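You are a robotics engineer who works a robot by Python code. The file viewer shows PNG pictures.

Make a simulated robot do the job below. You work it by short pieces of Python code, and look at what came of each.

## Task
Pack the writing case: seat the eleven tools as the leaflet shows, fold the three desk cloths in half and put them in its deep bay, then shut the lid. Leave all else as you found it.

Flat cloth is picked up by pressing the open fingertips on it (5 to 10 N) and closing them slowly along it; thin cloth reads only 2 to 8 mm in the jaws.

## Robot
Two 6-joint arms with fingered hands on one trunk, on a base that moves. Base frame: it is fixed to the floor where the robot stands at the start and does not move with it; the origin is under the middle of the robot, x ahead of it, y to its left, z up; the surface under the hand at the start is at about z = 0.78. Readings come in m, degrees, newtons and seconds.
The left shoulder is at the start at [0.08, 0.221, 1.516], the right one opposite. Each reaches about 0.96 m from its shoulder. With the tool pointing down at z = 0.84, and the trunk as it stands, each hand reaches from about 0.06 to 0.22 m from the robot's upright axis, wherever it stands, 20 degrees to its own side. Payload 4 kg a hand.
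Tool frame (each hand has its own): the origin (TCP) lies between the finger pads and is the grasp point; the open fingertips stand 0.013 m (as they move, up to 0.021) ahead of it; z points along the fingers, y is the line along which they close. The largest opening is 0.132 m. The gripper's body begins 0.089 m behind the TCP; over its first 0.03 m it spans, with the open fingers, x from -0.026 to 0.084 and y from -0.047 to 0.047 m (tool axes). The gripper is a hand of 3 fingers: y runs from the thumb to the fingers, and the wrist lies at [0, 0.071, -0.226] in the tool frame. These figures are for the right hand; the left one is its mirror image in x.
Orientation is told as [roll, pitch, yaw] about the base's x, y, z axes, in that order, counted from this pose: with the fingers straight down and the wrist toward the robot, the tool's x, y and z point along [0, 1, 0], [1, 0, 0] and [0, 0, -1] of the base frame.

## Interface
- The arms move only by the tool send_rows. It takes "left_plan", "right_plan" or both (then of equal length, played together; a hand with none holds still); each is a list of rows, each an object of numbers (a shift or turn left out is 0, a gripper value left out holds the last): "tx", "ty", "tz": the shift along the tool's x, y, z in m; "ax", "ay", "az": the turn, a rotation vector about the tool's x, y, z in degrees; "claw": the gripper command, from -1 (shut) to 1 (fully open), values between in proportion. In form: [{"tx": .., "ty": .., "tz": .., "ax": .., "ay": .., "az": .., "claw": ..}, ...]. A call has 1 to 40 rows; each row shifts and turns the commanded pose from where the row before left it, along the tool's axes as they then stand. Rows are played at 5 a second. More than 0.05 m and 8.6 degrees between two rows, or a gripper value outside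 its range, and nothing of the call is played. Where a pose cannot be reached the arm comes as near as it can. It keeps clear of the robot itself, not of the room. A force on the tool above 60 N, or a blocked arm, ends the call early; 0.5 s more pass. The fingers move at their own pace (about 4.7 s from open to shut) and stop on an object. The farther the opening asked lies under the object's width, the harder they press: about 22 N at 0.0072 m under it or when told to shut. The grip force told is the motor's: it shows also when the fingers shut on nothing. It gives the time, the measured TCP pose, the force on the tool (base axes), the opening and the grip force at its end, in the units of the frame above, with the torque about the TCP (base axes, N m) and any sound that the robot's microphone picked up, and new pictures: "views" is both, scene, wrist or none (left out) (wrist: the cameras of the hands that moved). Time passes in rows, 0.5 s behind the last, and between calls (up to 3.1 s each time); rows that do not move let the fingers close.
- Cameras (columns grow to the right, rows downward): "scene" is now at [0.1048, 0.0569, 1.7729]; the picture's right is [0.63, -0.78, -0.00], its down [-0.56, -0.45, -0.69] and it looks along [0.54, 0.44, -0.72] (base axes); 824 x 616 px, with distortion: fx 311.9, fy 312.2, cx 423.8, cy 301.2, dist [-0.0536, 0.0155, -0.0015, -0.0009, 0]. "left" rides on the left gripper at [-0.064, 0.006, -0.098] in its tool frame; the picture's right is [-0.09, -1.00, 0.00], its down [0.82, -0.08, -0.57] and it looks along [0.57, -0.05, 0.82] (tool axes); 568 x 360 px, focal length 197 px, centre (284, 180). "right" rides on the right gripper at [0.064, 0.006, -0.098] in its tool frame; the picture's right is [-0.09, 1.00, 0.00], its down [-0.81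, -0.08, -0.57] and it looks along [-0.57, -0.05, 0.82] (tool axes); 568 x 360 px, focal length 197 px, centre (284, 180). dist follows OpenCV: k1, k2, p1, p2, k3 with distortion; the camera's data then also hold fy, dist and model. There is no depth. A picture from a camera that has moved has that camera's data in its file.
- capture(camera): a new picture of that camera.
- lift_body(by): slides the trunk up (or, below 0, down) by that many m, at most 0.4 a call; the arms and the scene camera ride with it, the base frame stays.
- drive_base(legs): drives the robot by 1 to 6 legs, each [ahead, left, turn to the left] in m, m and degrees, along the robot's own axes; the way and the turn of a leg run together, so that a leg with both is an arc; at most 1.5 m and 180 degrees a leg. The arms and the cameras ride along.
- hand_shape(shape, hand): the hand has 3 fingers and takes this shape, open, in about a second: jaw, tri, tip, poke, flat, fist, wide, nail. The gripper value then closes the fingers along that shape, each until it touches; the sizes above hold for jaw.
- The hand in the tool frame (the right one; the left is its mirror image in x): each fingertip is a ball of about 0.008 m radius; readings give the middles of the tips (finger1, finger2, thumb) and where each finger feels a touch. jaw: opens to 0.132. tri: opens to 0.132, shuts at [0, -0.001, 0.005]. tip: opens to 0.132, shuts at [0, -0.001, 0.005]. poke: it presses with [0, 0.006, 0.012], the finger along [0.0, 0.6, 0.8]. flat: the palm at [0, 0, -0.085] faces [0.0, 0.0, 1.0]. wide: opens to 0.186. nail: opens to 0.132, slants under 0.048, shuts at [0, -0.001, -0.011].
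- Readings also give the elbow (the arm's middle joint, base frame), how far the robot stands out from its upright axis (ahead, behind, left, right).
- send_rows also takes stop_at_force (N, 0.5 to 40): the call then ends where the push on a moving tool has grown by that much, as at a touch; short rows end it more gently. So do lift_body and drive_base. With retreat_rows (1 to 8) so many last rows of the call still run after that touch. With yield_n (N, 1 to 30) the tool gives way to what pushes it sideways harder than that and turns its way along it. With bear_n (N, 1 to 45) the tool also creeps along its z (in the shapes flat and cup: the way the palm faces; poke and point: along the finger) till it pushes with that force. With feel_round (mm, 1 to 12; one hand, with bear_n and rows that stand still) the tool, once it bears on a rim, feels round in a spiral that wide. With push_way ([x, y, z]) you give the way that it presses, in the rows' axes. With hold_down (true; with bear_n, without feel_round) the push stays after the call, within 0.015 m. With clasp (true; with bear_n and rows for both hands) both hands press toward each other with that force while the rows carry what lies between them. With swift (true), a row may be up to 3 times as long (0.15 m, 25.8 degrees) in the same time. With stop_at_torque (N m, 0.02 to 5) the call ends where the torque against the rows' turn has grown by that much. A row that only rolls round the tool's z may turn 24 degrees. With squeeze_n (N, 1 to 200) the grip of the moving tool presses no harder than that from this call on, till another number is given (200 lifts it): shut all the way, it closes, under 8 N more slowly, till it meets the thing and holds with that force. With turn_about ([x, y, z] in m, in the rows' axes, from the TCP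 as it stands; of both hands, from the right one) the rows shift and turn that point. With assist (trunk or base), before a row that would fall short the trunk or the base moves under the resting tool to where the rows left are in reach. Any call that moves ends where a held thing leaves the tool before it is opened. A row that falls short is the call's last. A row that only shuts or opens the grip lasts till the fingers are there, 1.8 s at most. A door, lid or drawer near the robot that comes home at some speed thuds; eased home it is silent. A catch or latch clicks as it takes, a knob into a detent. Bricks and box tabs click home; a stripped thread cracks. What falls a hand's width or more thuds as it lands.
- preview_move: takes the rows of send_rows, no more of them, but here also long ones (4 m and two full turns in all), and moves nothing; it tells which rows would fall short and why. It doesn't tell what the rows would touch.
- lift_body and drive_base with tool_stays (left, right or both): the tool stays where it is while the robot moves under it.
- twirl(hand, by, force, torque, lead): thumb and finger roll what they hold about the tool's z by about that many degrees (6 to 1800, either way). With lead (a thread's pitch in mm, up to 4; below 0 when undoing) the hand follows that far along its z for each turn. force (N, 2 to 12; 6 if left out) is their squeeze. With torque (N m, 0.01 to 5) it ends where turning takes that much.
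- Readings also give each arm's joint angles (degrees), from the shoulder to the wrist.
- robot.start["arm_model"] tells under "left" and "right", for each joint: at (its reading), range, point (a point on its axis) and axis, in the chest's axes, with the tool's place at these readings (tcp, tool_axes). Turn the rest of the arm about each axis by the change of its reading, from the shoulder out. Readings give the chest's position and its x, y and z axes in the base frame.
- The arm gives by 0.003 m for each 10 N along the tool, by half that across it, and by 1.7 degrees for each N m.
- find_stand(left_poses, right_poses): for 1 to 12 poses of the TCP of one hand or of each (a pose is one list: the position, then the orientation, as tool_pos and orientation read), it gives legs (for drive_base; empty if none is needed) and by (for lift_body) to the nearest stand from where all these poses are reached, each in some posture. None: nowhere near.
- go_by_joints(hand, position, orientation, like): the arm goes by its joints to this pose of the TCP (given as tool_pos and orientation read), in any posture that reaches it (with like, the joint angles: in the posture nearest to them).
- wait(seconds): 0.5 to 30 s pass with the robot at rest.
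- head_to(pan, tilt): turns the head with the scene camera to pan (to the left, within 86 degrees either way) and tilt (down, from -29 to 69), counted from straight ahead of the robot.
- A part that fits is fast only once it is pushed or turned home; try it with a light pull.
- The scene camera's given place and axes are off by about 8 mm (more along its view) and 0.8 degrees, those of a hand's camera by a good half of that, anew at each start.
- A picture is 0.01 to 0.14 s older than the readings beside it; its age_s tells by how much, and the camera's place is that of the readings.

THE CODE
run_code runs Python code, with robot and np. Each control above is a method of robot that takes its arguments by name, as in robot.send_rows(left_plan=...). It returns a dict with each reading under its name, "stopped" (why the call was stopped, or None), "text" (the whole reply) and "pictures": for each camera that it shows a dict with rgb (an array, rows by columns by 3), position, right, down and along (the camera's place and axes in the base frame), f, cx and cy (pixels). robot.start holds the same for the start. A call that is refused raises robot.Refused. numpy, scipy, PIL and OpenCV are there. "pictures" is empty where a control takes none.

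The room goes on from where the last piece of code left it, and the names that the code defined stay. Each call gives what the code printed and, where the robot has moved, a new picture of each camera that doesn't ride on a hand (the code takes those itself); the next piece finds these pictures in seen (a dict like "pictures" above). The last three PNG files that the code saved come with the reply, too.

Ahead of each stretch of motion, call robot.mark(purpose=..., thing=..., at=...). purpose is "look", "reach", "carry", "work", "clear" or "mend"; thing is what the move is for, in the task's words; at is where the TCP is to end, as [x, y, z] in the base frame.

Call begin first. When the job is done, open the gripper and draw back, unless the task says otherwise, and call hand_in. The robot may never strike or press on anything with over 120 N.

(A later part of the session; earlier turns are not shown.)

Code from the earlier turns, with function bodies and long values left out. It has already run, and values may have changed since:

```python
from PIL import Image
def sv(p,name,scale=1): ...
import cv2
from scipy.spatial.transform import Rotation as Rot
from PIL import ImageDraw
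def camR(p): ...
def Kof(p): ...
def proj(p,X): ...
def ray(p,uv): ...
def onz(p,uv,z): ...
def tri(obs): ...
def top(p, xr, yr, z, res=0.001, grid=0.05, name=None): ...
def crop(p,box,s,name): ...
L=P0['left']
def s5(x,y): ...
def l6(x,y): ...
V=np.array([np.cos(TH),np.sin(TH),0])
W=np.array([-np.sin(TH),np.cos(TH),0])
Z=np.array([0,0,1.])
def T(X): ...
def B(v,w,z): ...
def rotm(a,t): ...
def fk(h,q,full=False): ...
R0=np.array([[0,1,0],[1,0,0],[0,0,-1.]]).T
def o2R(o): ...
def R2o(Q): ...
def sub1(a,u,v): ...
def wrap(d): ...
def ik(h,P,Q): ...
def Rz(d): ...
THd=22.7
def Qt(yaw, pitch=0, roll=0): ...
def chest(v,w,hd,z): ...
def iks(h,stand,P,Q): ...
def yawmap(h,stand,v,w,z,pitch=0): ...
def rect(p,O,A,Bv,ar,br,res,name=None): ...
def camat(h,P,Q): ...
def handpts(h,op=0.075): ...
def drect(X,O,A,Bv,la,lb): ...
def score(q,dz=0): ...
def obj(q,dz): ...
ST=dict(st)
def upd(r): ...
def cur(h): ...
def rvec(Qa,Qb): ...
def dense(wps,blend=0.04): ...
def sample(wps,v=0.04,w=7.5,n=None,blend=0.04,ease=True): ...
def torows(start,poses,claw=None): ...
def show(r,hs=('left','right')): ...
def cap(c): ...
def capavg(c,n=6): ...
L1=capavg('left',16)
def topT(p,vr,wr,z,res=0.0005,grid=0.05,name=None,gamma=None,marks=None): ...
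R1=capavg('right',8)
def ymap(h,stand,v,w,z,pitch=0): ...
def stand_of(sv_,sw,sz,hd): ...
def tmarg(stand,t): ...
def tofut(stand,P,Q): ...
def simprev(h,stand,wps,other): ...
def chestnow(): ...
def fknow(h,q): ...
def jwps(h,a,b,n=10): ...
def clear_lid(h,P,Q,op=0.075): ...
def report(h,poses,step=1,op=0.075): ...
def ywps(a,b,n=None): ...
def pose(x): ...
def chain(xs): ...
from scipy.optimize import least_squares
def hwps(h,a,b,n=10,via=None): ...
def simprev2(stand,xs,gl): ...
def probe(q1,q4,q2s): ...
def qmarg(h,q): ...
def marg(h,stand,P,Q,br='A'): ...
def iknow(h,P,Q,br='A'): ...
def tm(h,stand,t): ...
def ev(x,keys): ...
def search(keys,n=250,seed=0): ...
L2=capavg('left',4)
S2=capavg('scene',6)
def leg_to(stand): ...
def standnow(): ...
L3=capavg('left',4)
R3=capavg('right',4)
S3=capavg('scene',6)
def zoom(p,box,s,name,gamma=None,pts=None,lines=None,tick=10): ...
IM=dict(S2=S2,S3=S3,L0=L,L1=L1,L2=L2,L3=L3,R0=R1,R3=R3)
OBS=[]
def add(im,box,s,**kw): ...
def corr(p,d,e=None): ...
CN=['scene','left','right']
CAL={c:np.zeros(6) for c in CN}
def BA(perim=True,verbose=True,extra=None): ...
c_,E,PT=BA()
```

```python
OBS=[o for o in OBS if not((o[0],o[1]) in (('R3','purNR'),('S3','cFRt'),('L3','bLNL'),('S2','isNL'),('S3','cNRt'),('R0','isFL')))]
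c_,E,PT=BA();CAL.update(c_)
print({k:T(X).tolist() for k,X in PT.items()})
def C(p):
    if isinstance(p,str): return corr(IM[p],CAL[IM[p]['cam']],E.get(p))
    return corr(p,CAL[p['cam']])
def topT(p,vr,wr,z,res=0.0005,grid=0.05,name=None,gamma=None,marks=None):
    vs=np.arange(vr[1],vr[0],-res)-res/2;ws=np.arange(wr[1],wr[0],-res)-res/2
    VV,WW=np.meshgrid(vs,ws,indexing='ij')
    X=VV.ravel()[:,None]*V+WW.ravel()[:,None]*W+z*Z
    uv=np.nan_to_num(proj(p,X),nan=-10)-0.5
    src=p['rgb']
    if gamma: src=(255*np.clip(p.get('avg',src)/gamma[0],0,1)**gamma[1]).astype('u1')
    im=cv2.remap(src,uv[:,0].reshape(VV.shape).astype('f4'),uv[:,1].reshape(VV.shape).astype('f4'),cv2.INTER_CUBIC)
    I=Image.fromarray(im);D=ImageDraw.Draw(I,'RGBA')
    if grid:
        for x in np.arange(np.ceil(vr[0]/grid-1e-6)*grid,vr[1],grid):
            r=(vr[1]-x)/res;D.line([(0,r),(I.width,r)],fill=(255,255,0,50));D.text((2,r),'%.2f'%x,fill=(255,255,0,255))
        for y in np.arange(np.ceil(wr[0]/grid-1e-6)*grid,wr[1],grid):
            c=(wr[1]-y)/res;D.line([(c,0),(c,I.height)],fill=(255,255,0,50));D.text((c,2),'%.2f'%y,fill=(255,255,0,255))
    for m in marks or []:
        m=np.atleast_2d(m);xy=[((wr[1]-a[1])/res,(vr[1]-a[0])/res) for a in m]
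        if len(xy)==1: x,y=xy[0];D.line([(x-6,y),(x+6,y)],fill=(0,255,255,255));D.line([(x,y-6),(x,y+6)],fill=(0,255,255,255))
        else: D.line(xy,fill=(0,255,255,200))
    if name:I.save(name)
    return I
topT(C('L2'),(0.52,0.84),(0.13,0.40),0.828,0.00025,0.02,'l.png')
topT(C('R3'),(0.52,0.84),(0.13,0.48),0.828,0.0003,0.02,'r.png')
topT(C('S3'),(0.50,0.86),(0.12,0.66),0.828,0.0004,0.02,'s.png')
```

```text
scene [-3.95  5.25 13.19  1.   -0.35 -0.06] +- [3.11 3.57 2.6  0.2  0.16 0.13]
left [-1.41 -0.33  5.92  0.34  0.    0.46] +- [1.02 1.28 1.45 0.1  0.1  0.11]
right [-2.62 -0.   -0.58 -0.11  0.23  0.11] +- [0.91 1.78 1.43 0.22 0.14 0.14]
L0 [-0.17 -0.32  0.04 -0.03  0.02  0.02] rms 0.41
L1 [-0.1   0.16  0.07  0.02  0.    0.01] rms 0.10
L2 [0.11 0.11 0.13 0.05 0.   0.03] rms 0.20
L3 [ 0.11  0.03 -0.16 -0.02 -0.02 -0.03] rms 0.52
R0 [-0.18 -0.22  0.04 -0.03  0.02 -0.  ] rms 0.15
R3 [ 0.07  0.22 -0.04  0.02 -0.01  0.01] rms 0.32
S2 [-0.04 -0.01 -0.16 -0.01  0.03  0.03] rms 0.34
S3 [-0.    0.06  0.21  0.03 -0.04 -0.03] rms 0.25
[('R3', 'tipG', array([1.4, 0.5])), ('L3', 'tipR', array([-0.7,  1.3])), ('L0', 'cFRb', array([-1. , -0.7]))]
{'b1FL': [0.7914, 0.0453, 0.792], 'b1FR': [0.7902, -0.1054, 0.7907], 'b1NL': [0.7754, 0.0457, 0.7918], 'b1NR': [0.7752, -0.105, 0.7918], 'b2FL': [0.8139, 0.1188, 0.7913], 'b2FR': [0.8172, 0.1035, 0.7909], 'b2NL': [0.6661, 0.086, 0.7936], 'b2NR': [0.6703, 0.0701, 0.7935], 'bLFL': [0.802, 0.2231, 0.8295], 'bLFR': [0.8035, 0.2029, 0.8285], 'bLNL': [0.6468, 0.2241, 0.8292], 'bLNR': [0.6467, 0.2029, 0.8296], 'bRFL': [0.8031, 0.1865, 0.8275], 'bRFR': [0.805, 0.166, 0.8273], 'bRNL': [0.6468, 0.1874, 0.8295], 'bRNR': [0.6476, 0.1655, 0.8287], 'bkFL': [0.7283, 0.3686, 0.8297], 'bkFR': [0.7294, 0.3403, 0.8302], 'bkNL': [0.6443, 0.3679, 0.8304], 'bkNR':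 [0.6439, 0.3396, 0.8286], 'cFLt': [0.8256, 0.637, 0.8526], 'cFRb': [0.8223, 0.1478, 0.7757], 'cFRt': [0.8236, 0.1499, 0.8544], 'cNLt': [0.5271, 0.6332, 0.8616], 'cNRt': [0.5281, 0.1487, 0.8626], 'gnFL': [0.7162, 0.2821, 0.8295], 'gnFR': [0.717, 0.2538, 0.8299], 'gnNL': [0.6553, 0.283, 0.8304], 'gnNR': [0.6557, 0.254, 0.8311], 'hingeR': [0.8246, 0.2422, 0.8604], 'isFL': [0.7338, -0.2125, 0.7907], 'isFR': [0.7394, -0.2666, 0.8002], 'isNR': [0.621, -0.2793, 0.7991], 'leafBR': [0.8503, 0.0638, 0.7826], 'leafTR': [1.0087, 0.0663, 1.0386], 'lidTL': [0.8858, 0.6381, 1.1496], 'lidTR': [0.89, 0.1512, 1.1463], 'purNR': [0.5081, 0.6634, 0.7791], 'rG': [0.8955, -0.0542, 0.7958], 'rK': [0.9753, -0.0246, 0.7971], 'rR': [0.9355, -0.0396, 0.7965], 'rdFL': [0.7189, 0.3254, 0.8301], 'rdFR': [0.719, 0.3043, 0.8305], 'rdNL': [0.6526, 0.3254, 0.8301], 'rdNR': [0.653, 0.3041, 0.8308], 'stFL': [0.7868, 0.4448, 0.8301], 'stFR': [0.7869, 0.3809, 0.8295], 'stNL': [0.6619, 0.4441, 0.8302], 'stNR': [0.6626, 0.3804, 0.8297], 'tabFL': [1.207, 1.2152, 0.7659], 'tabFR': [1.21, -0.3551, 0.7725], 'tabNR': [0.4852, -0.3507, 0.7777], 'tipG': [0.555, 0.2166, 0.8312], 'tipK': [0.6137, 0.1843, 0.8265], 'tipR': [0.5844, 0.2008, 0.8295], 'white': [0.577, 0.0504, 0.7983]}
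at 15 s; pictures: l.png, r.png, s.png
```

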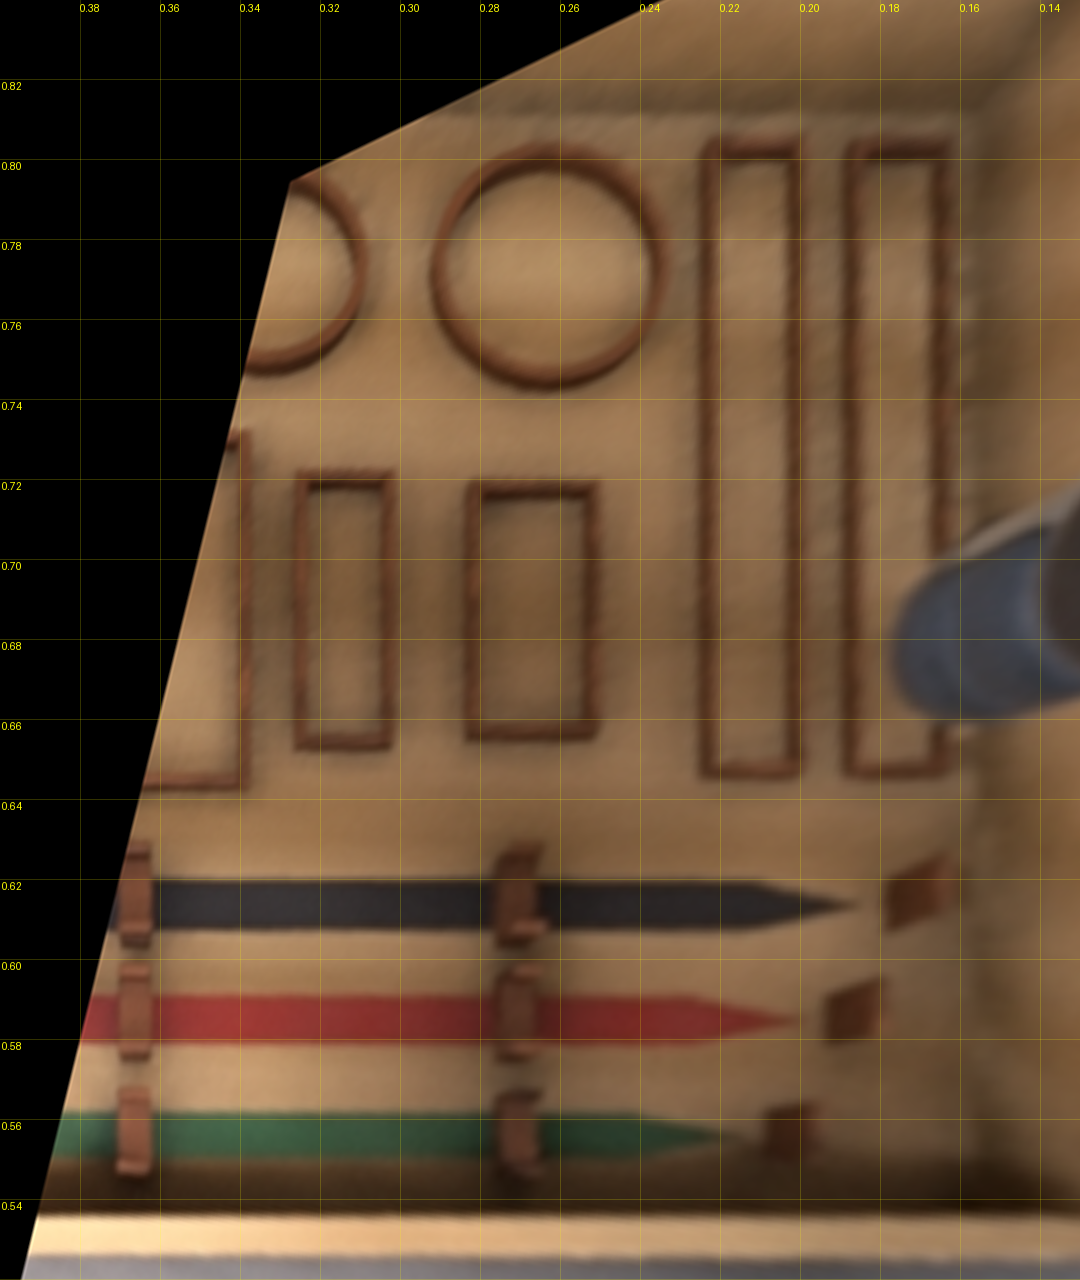

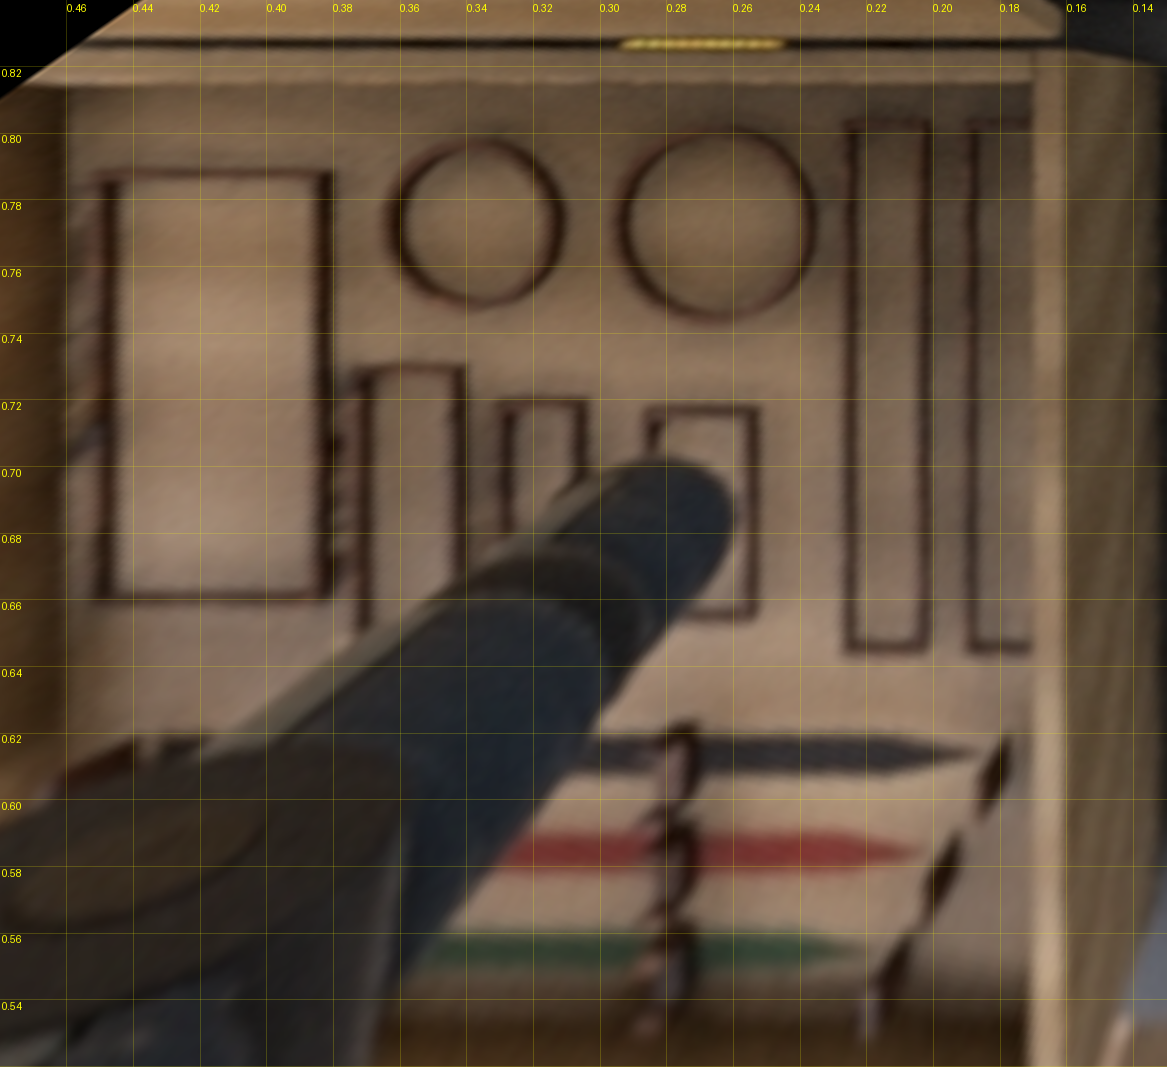

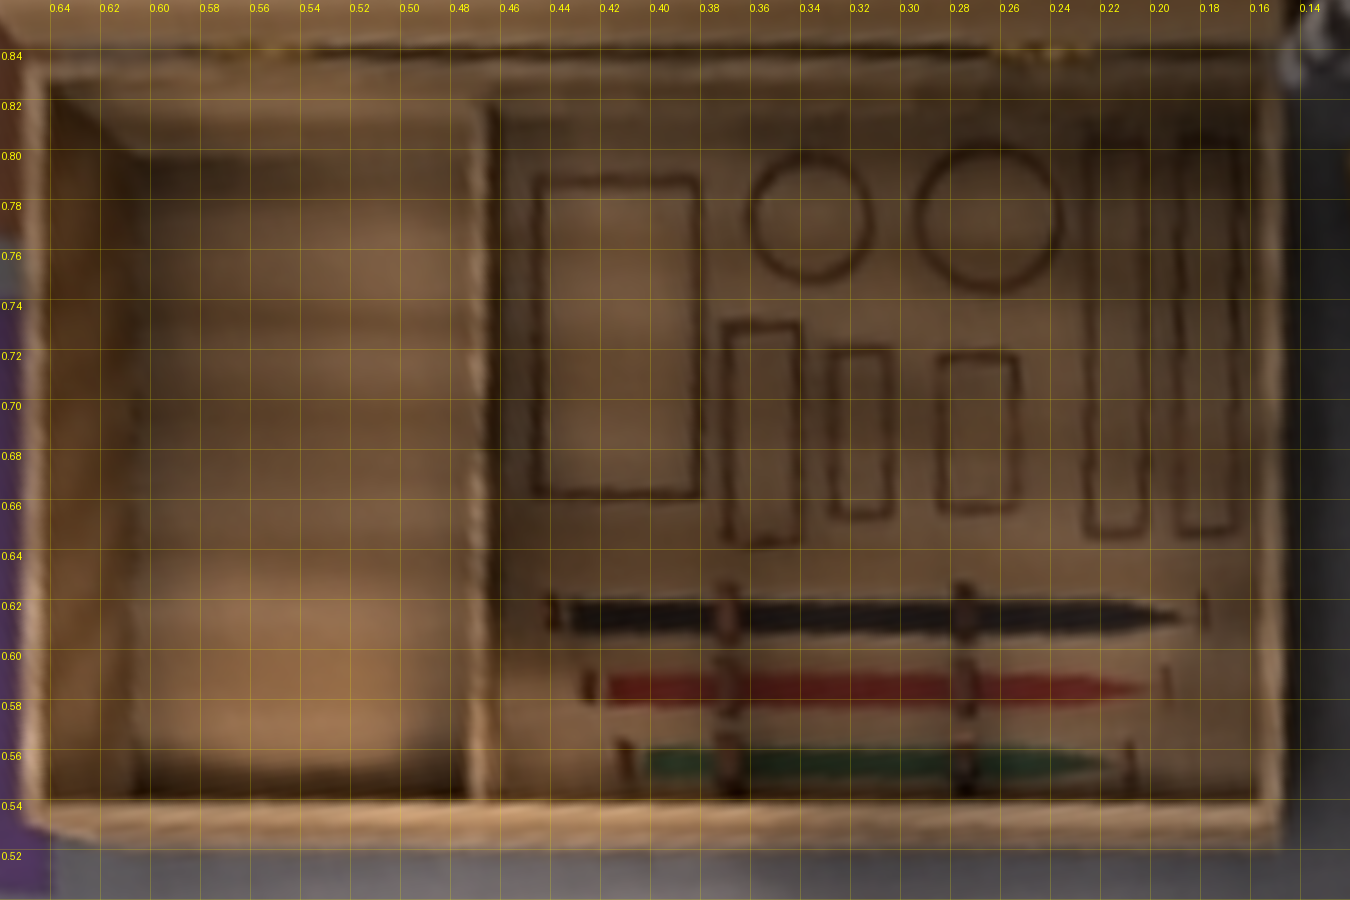

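```python
topT(C('R3'),(0.50,0.86),(-0.34,0.16),0.792,0.0004,0.02,'r.png',gamma=(200,0.65))
topT(C('L0'),(0.74,1.04),(-0.28,0.14),0.795,0.00035,0.02,'l.png',gamma=(200,0.7))
topT(C('R0'),(0.50,0.92),(-0.36,-0.08),0.792,0.00035,0.02,'s.png',gamma=(200,0.65))
s=standnow()
pts=dict(red=(.553,-.258,.788),stone=(.678,-.248,.79),black=(.875,-.30,.79),blue=(.637,-.147,.79),green=(.85,0,.79),bar1=(.783,-.03,.788),bar2=(.742,.095,.788),white=(.577,.05,.79),
  s_barL=(.725,.2135,.84),s_stone=(.724,.4125,.843),s_white=(.773,.263,.843),s_blue=(.773,.335,.843),s_black=(.686,.354,.84),s_red=(.686,.315,.84),s_green=(.686,.268,.84))
for k,p in pts.items(): print('%8s'%k,ymap('right',s,*p),'  ',ymap('left',s,*p))
```

```text
red AAAAAAAAA|AAAAAAAAA|AAAAA+++.|....AAAAA    .........|.........|.........|.........
   stone AAAAAAAAA|AAAAAAAAA|AAAAAAAAA|AAAAA.AAA    .........|.........|.........|.........
   black AAAA.....|.........|.........|+AAAAA.AA    .........|.........|.........|.........
    blue ....+++AA|AAAAAAAAA|AAAAAAA++|++.......    .........|.........|.........|.........
   green A.AAAAAAA|AAAAAA+..|.....+AAA|AAAAAAAAA    .........|.........|.........|.........
    bar1 A+AAAAAAA|AAAAAAAAA|AAAAAAAAA|AAAAAAAAA    .........|.........|.........|.........
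    bar2 AAA.AAAAA|AAAAAAAAA|AAAAAAAAA|AAAAAAAAA    AAAAA....|.........|.......+A|AAAAAAAAA
   white AAAA.AAAA|AAAAAAAAA|AAAAAAAAA|AAAAAAAAA    AAAAAAAAA|AAAAAAAAA|AAAAAAAAA|AAA++AAAA
  s_barL AAAA++AAA|AAAAAAAAA|AAAAAAAAA|AAAAAAAAA    AAAAAAAAA|AAAAAAAAA|AAAAAAAAA|AAAAAAA.A
 s_stone .AAAAA.AA|AAA......|.........|.........    A.AAAAAAA|AAAAAAA++|++++AAAAA|AAAAAAAAA
 s_white AAAA++AAA|AAAAAAAAA|A+......+|AAAAAAAAA    AAAAAAAAA|AAAAAAAAA|AAAAAAAAA|AAAAAAA+.
  s_blue AAAAA.AAA|AAAAA+...|.........|......AAA    +AAAAAAAA|AAAAAAAAA|AAAAAAAAA|AAAAAAAA+
 s_black AAAAAA.AA|AAAAAAAAA|.........|....AAAAA    .AAAAAAAA|AAAAAA+++|++++AAAAA|AAAAAAAAA
   s_red AAAAAA.AA|AAAAAAAAA|AAAAA+++A|AAAAAAAAA    AAAAAAAAA|AAAAA++++|+++AAAAAA|AAAAAAAA.
 s_green AAAAA.+AA|AAAAAAAAA|AAAAAAAAA|AAAAAAAAA    AAAAAAAAA|AAAAA++++|++AAAAAAA|AAAAAAA.A
at 15 s; pictures: r.png, l.png, s.png
```

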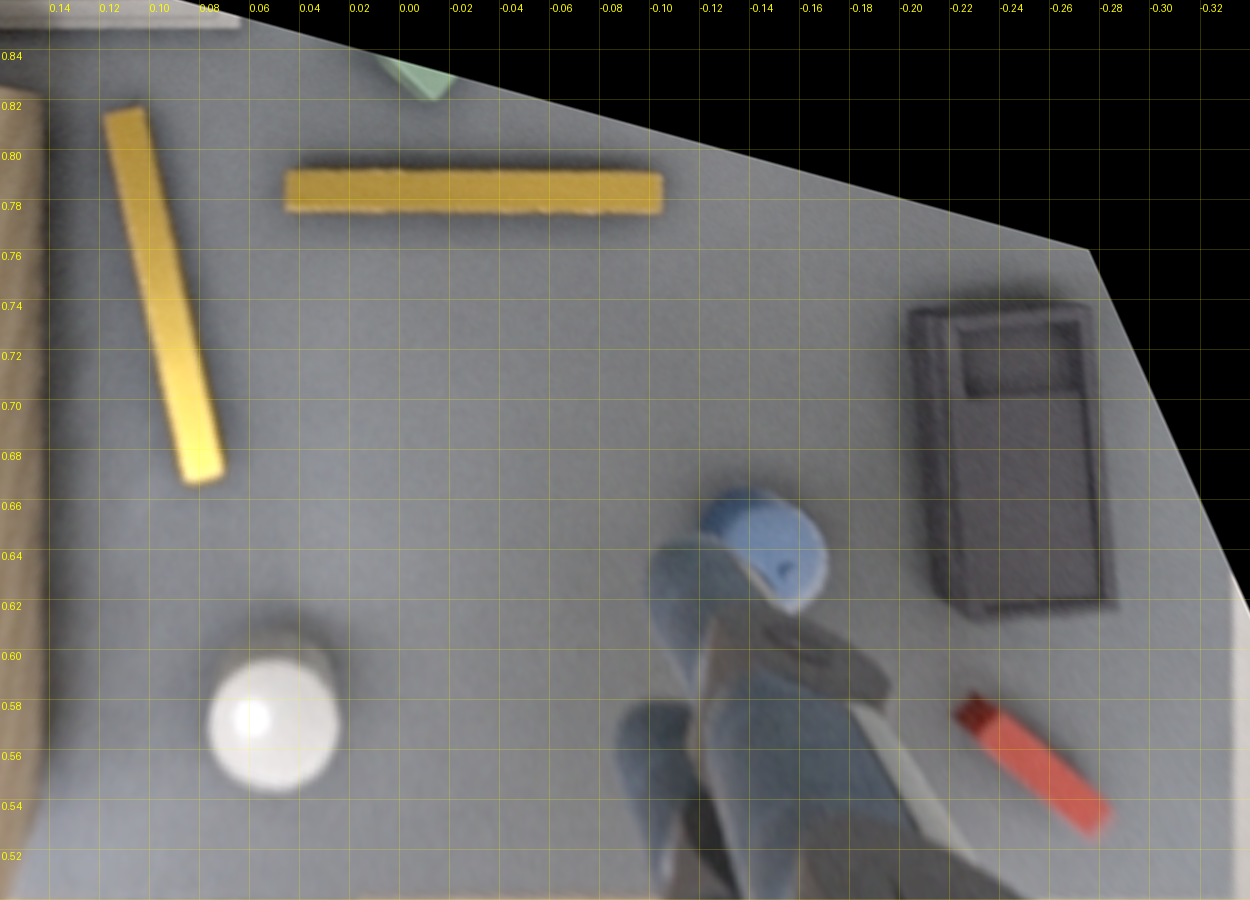

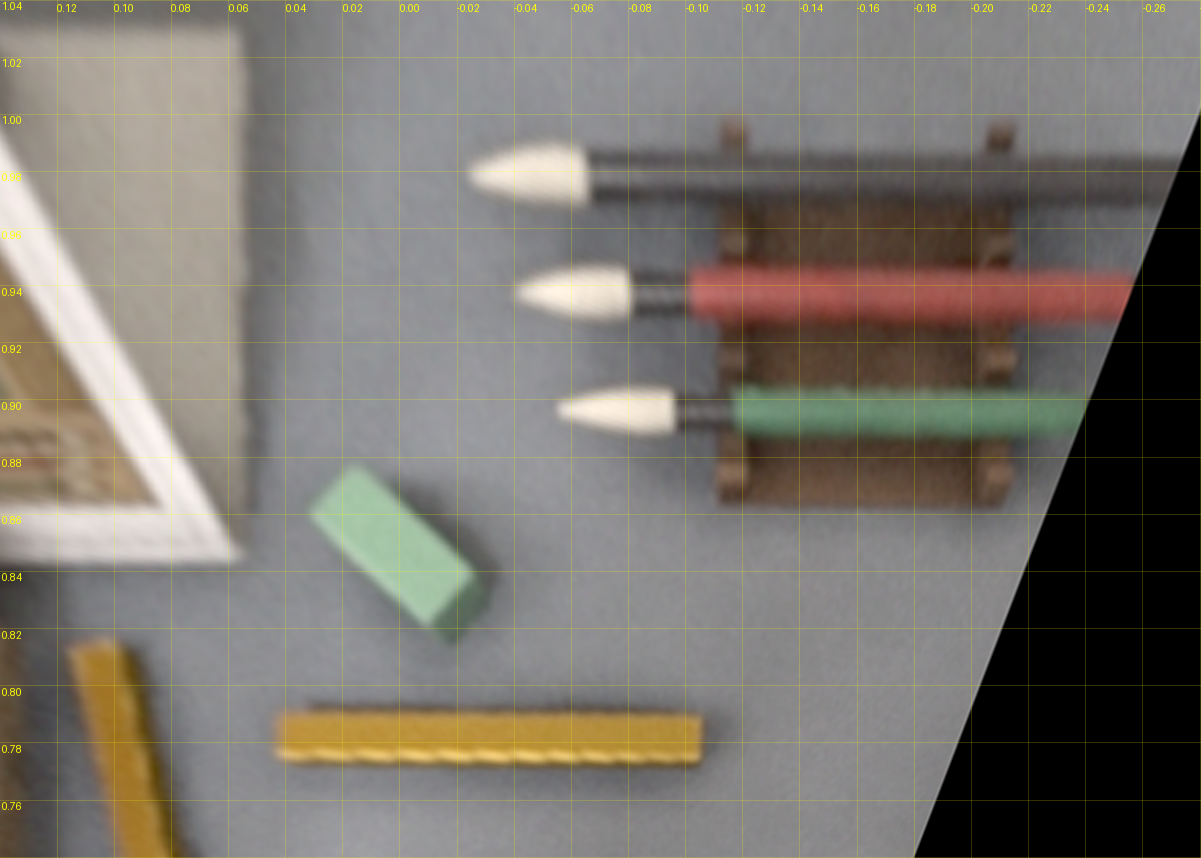

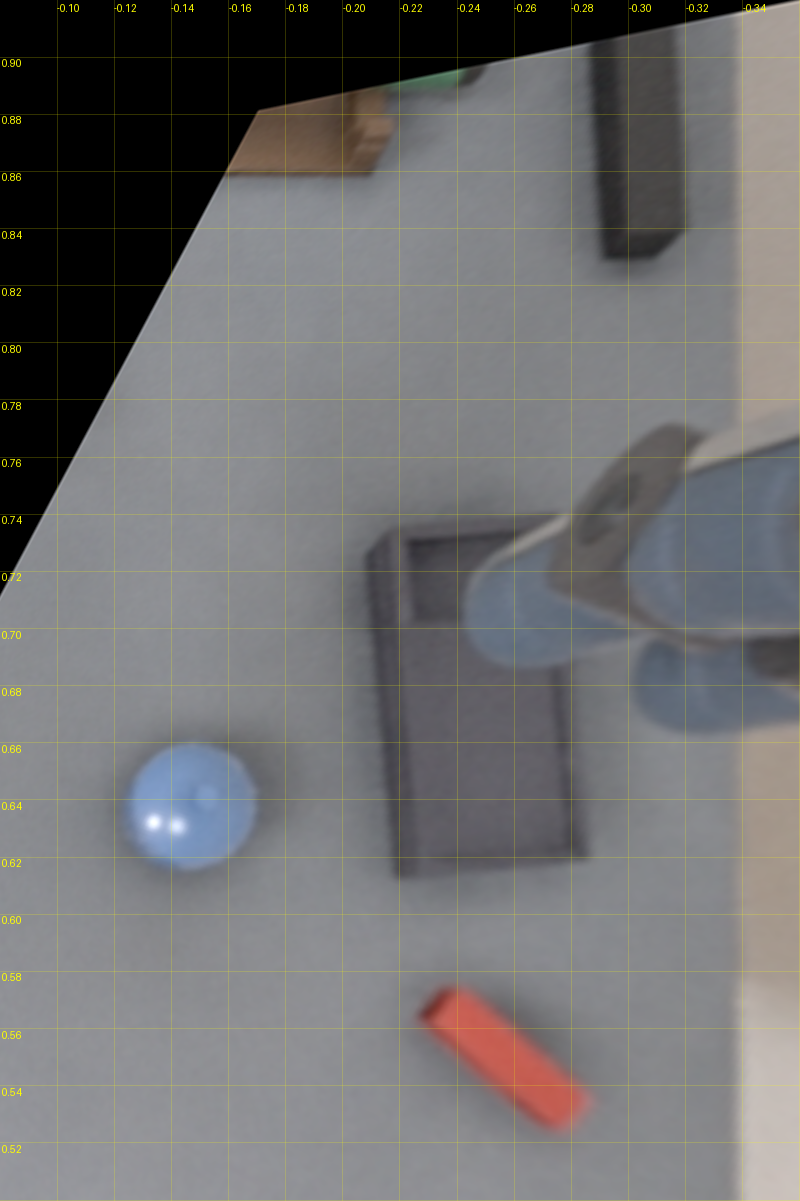

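```python
def cl(wd): return float(np.clip(wd/0.066-1,-1,1))
def curT(h,near=None):
    P,Q=cur(h);M=Rz(-THd)@Q@R0.T
    # M = Ry(pitch) Rx(roll) Rz(yaw)
    p,r_,y=Rot.from_matrix(M).as_euler('YXZ',degrees=True)
    if near is not None: y=near+wrap(y-near)
    return np.r_[P@V,P@W,P[2],y,p,r_]
YAW={'left':195.,'right':-100.}
def plan(h,xs,v=0.04,w=7.5,n=None,blend=0.04,ease=True):
    a=curT(h,YAW[h]);ps=sample([cur(h)]+chain([a]+[np.r_[x,np.zeros(6-len(x))] for x in xs]),v=v,w=w,n=n,blend=blend,ease=ease)
    return ps
def go(h,xs,purpose=None,thing=None,claw=None,v=0.04,w=7.5,n=None,blend=0.04,ease=True,dry=False,hold=0,check=True,**kw):
    ps=plan(h,xs,v,w,n,blend,ease);ps+=[ps[-1]]*hold
    if callable(claw): claw=[claw(i,len(ps)) for i in range(len(ps))]
    rows=torows(cur(h),ps,claw)
    if check or dry:
        t=robot.preview_move(**{h+'_plan':rows[:40]})['text']
        if dry or 'fall short' in t:
            report(h,ps,max(1,len(ps)//10),op=ST[h+'_gripper_width']/2+0.008);print(len(ps),t);
            if not dry: raise RuntimeError('not in reach')
            return ps
    if purpose: robot.mark(purpose=purpose,thing=thing,at=[float(x) for x in ps[-1][0]])
    for i in range(0,len(rows),40):
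        r=upd(robot.send_rows(**{h+'_plan':rows[i:i+40]},**kw))
        if r['stopped']: break
    YAW[h]=curT(h,xs[-1][3])[3];show(r,(h,));return r
ps=go('right',[(0.742,0.0945,0.865,-77.5)],dry=True,n=14)
r=go('right',[(0.742,0.0945,0.865,-77.5)],'reach','first paperweight',claw=cl(0.034),n=14)
print(ST['right_fingertips'])
R4=capavg('right',4);L4=capavg('left',4);S4=capavg('scene',4);IM.update(R4=R4,L4=L4,S4=S4)
zoom(C('R4'),(0,0,568,360),2.5,'r.png',pts=np.array([X for k,X in PT.items()]))
zoom(C('L4'),(200,200,400,360),5,'l.png')
```

```text
0 [0.745 0.067 0.995] [  0.   0. -99.] m30 [ -1. -11. 113.  36. -85. 114.] [ 0.093  0.981 -0.063]
1 [0.745 0.068 0.986] [  0.   0. -98.] m30 [ -1. -11. 112.  37. -85. 113.] [ 0.093  0.972 -0.062]
2 [0.745 0.071 0.976] [  0.   0. -96.] m31 [ -2. -11. 110.  37. -84. 110.] [ 0.093  0.962 -0.06 ]
3 [0.744 0.073 0.965] [  0.   0. -94.] m31 [ -2. -11. 107.  38. -84. 108.] [ 0.089  0.951 -0.058]
4 [0.744 0.076 0.954] [  0.   0. -92.] m31 [ -2. -10. 105.  38. -84. 106.] [ 0.084  0.94  -0.055]
5 [0.744 0.078 0.943] [  0.   0. -91.] m32 [ -3. -10. 103.  38. -83. 104.] [ 0.079  0.929 -0.053]
6 [0.744 0.08  0.932] [  0.   0. -89.] m32 [ -3. -10. 101.  39. -83. 101.] [ 0.074  0.918 -0.051]
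7 [0.743 0.082 0.922] [  0.   0. -87.] m33 [ -3.  -9.  99.  39. -82.  99.] [ 0.07   0.908 -0.049]
8 [0.743 0.085 0.911] [  0.   0. -85.] m33 [ -4.  -8.  96.  39. -82.  97.] [ 0.065  0.897 -0.046]
9 [0.743 0.087 0.9  ] [  0.   0. -83.] m34 [ -4.  -8.  94.  40. -81.  94.] [ 0.06   0.886 -0.044]
10 [0.743 0.089 0.889] [  0.   0. -82.] m34 [ -4.  -7.  91.  40. -81.  92.] [ 0.056  0.875 -0.041]
11 [0.742 0.092 0.878] [  0.   0. -80.] m35 [ -5.  -6.  89.  40. -80.  90.] [ 0.051  0.864 -0.038]
12 [0.742 0.094 0.87 ] [  0.   0. -78.] m35 [ -5.  -6.  87.  40. -80.  88.] [ 0.048  0.856 -0.036]
13 [0.742 0.094 0.865] [  0.   0. -78.] m35 [ -5.  -5.  85.  40. -80.  87.] [ 0.046  0.851 -0.035]
14 every row is in reach
right fingertips at the last pose, as now bent (base frame): [[0.701, 0.32, 0.86], [0.681, 0.306, 0.86], [0.605, 0.435, 0.861]]
t=18.2 stopped=None
  right [0.7422 0.0949 0.8654] ori(tab) [  0.    0.  -77.4] F [-0.1 -0.1  0.2] w 0.0336 g 0.0 q [-4.2, -5.7, 0.0, 85.7, 40.6, -80.2, 86.0]
   > right joints allow a turn about the tool's z of: [70.0, -70.0]
[[0.012, 0.025, 0.005], [-0.012, 0.0251, 0.0052], [0.0005, -0.0266, 0.0049]]
at 18 s; pictures: scene, r.png, l.png
```

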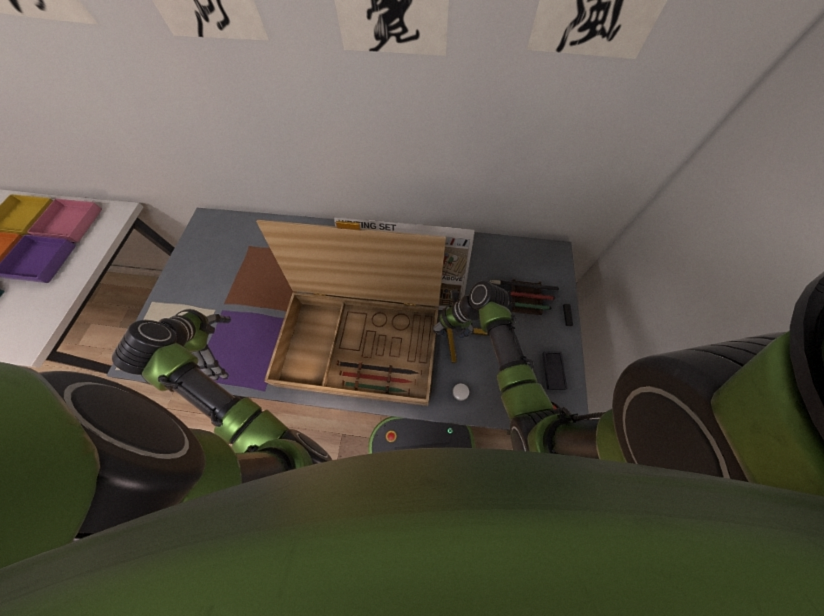

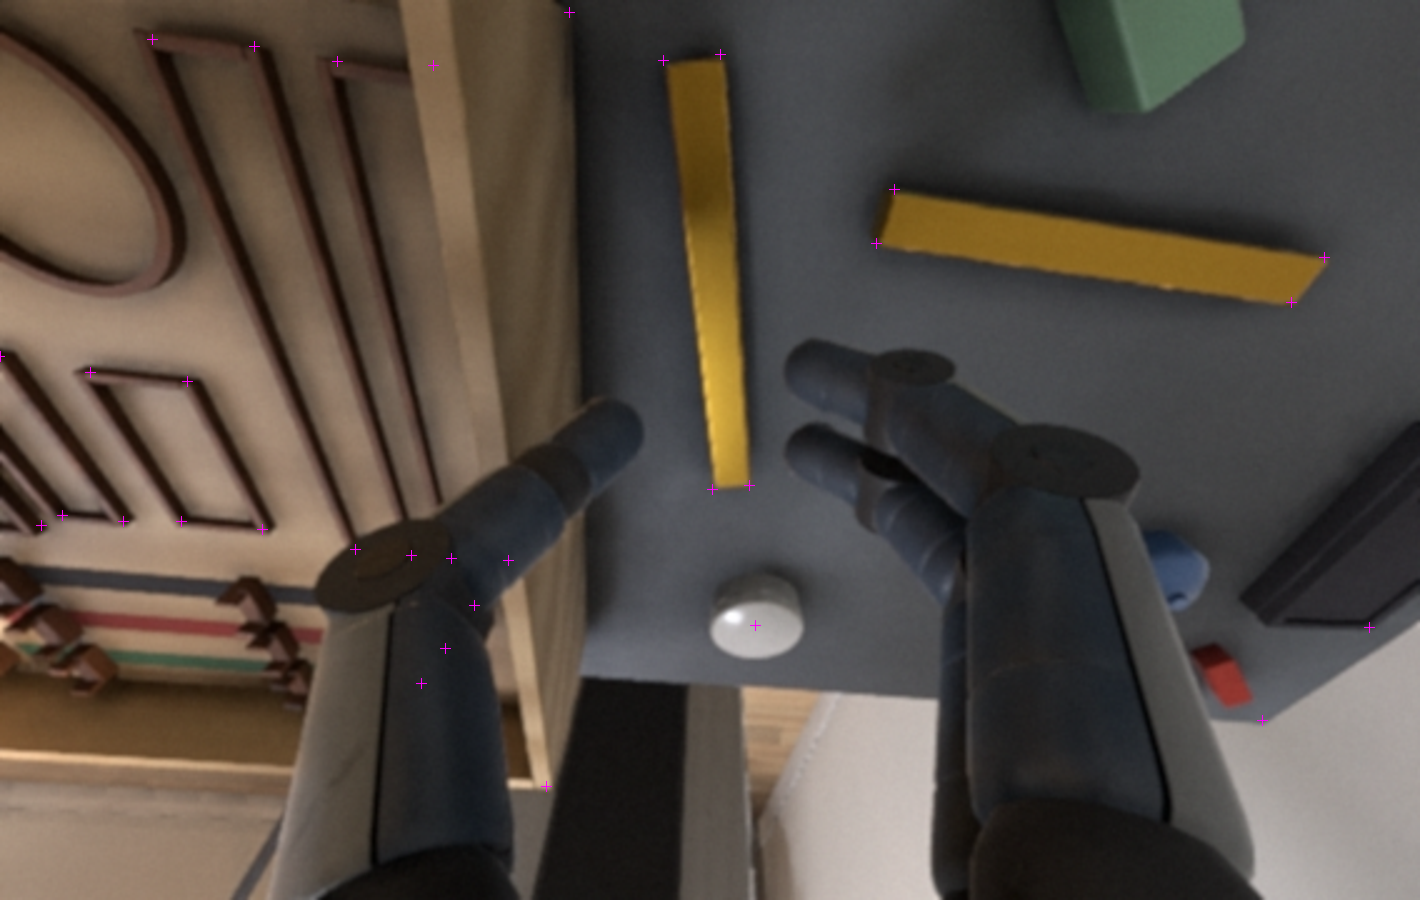

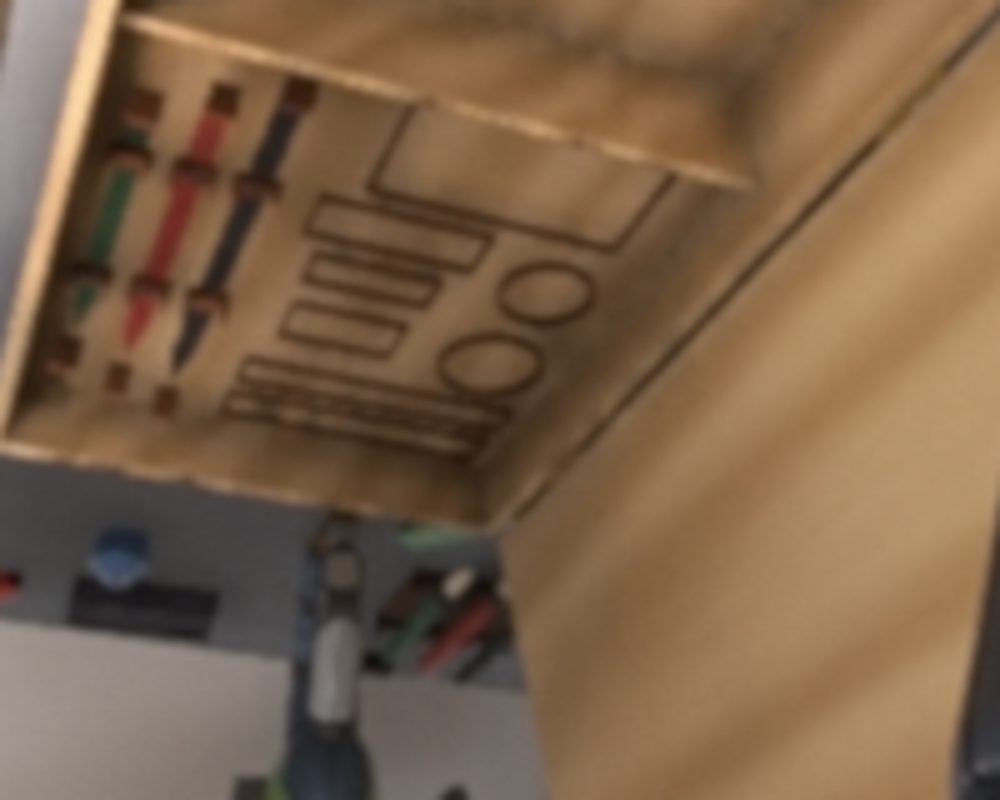

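```python
def toolview(p,x,name=None,yr=(-0.085,0.085),zr=(-0.08,0.03),res=0.00015):
    h=p['cam'];s_=p['st'];P=np.array(s_[h+'_tool_pos']);Q=o2R(s_[h+'_orientation'])
    I=rect(C(p),P+Q[:,0]*x,Q[:,1],Q[:,2],yr,zr,res);D=ImageDraw.Draw(I,'RGBA')
    for y in np.arange(np.ceil(yr[0]*100),yr[1]*100): c=(y/100-yr[0])/res;D.line([(c,0),(c,I.height)],fill=(255,255,0,70));D.text((c+2,2),'%d'%(y*10),fill=(255,255,0,255))
    for z in np.arange(np.ceil(zr[0]*100),zr[1]*100): c=(z/100-zr[0])/res;D.line([(0,c),(I.width,c)],fill=(255,255,0,70));D.text((2,c),'%d'%(z*10),fill=(255,255,0,255))
    for t in s_[h+'_fingertips']:
        if abs(t[0]-x)<0.013:
            c=((t[1]-yr[0])/res,(t[2]-zr[0])/res);r_=0.008/res;D.ellipse([c[0]-r_,c[1]-r_,c[0]+r_,c[1]+r_],outline=(0,255,255,255))
    if name:I.save(name)
    return I
g=dict(R4);g['rgb']=(255*np.clip(R4['avg']/200,0,1)**0.6).astype('u1')
toolview(g,0.0,'l.png');toolview(g,0.012,'r.png');toolview(g,0.022,'s.png')
```

```text
at 18 s; pictures: l.png, r.png, s.png
```

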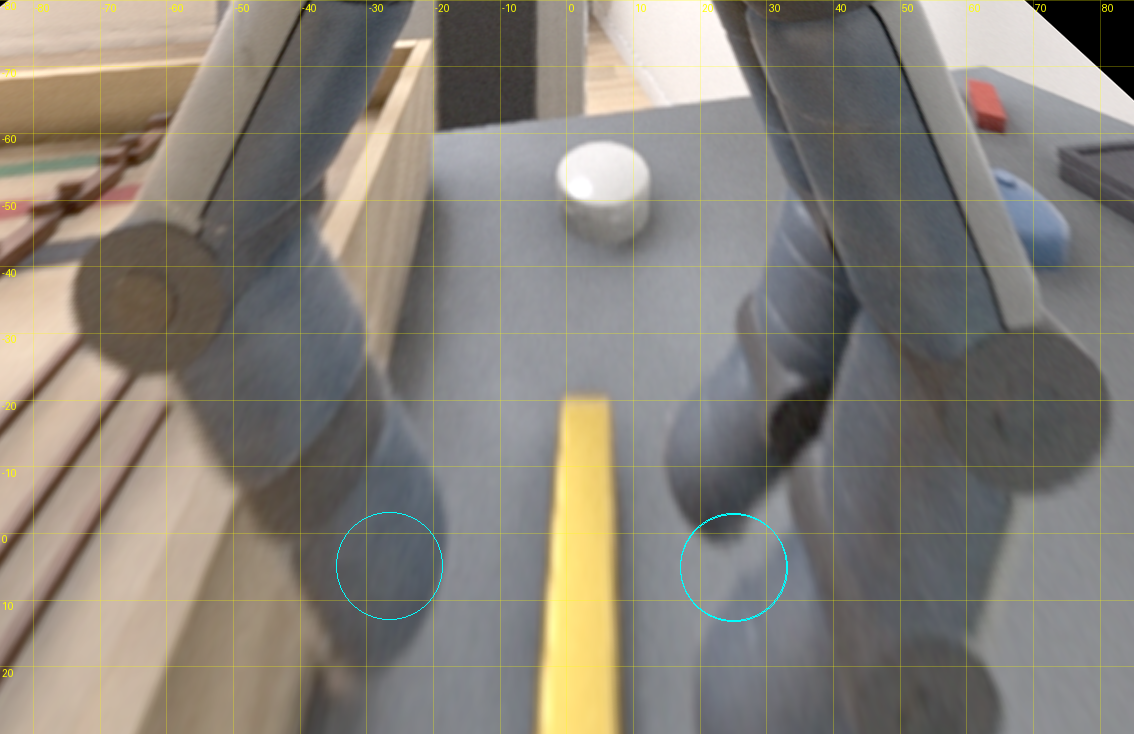

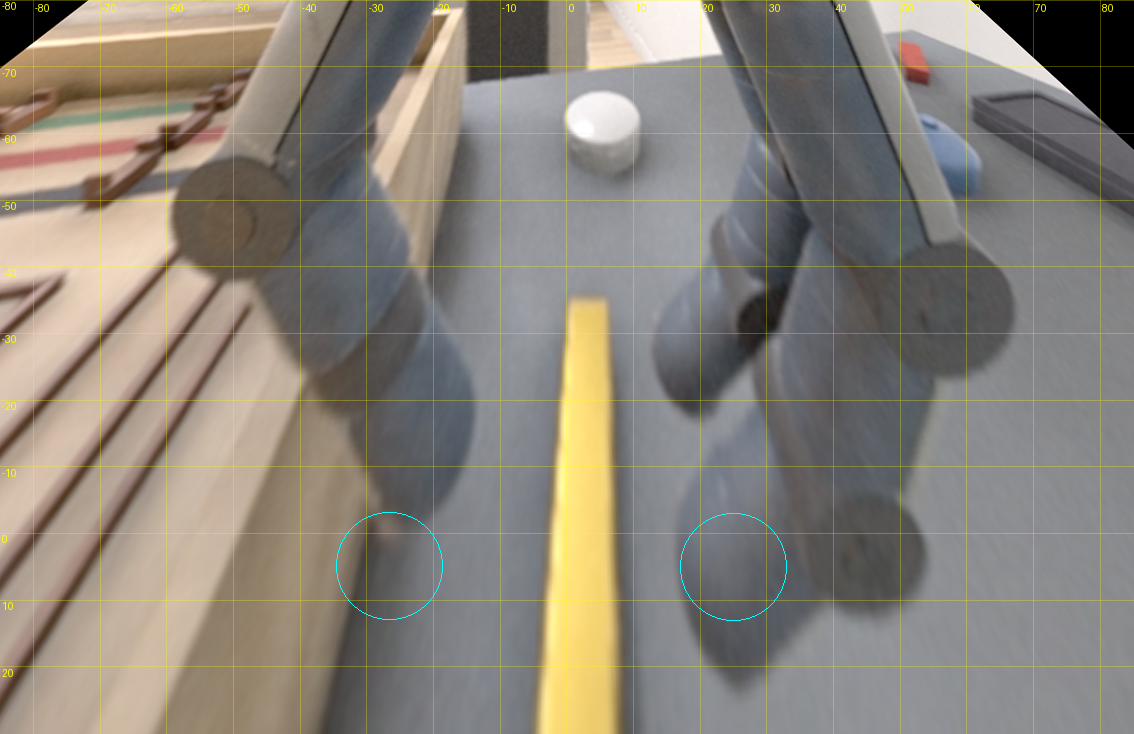

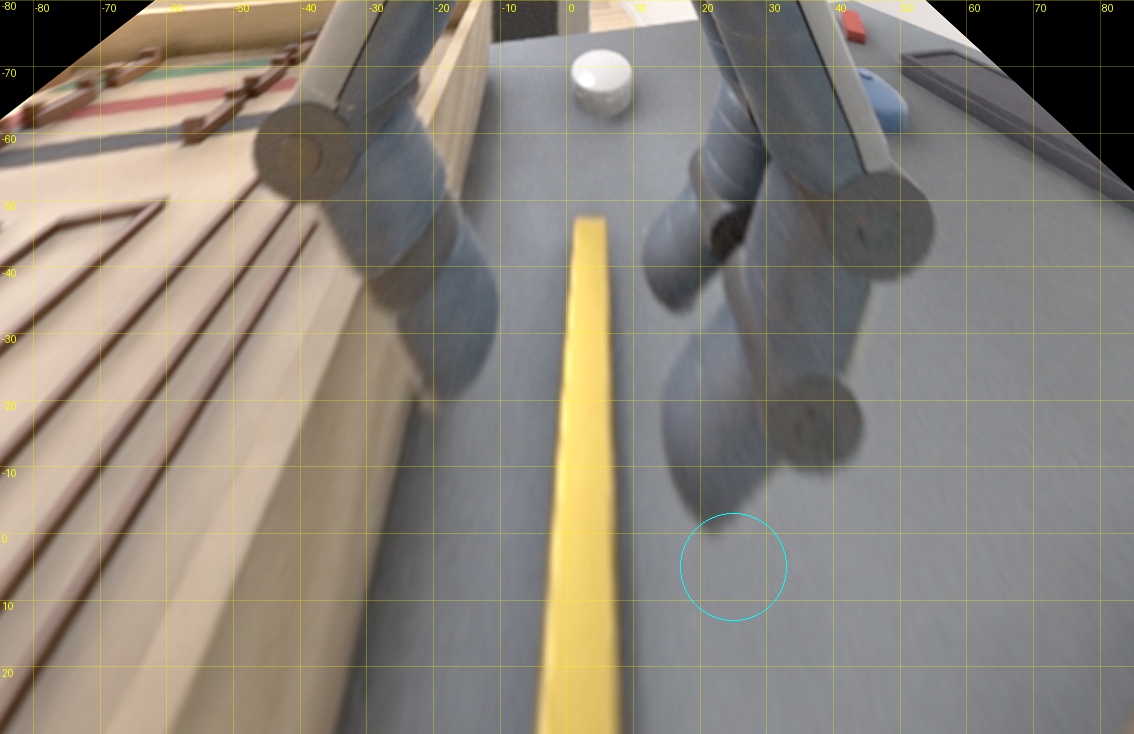

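```python
g=dict(R3);g['rgb']=(255*np.clip(R3['avg']/200,0,1)**0.6).astype('u1')
a=toolview(g,0.011,None,yr=(-0.1,0.0),zr=(-0.1,0.03));b=toolview(g,0.021,None,yr=(0.0,0.1),zr=(-0.1,0.03))
I=Image.new('RGB',(a.width+b.width,a.height));I.paste(a,(0,0));I.paste(b,(a.width,0));I.save('l.png')
zoom(R4,(0,0,320,330),4,'r.png',gamma=(200,0.75))
zoom(R4,(300,0,568,300),4,'s.png',gamma=(200,0.6))
```

```text
at 18 s; pictures: l.png, r.png, s.png
```

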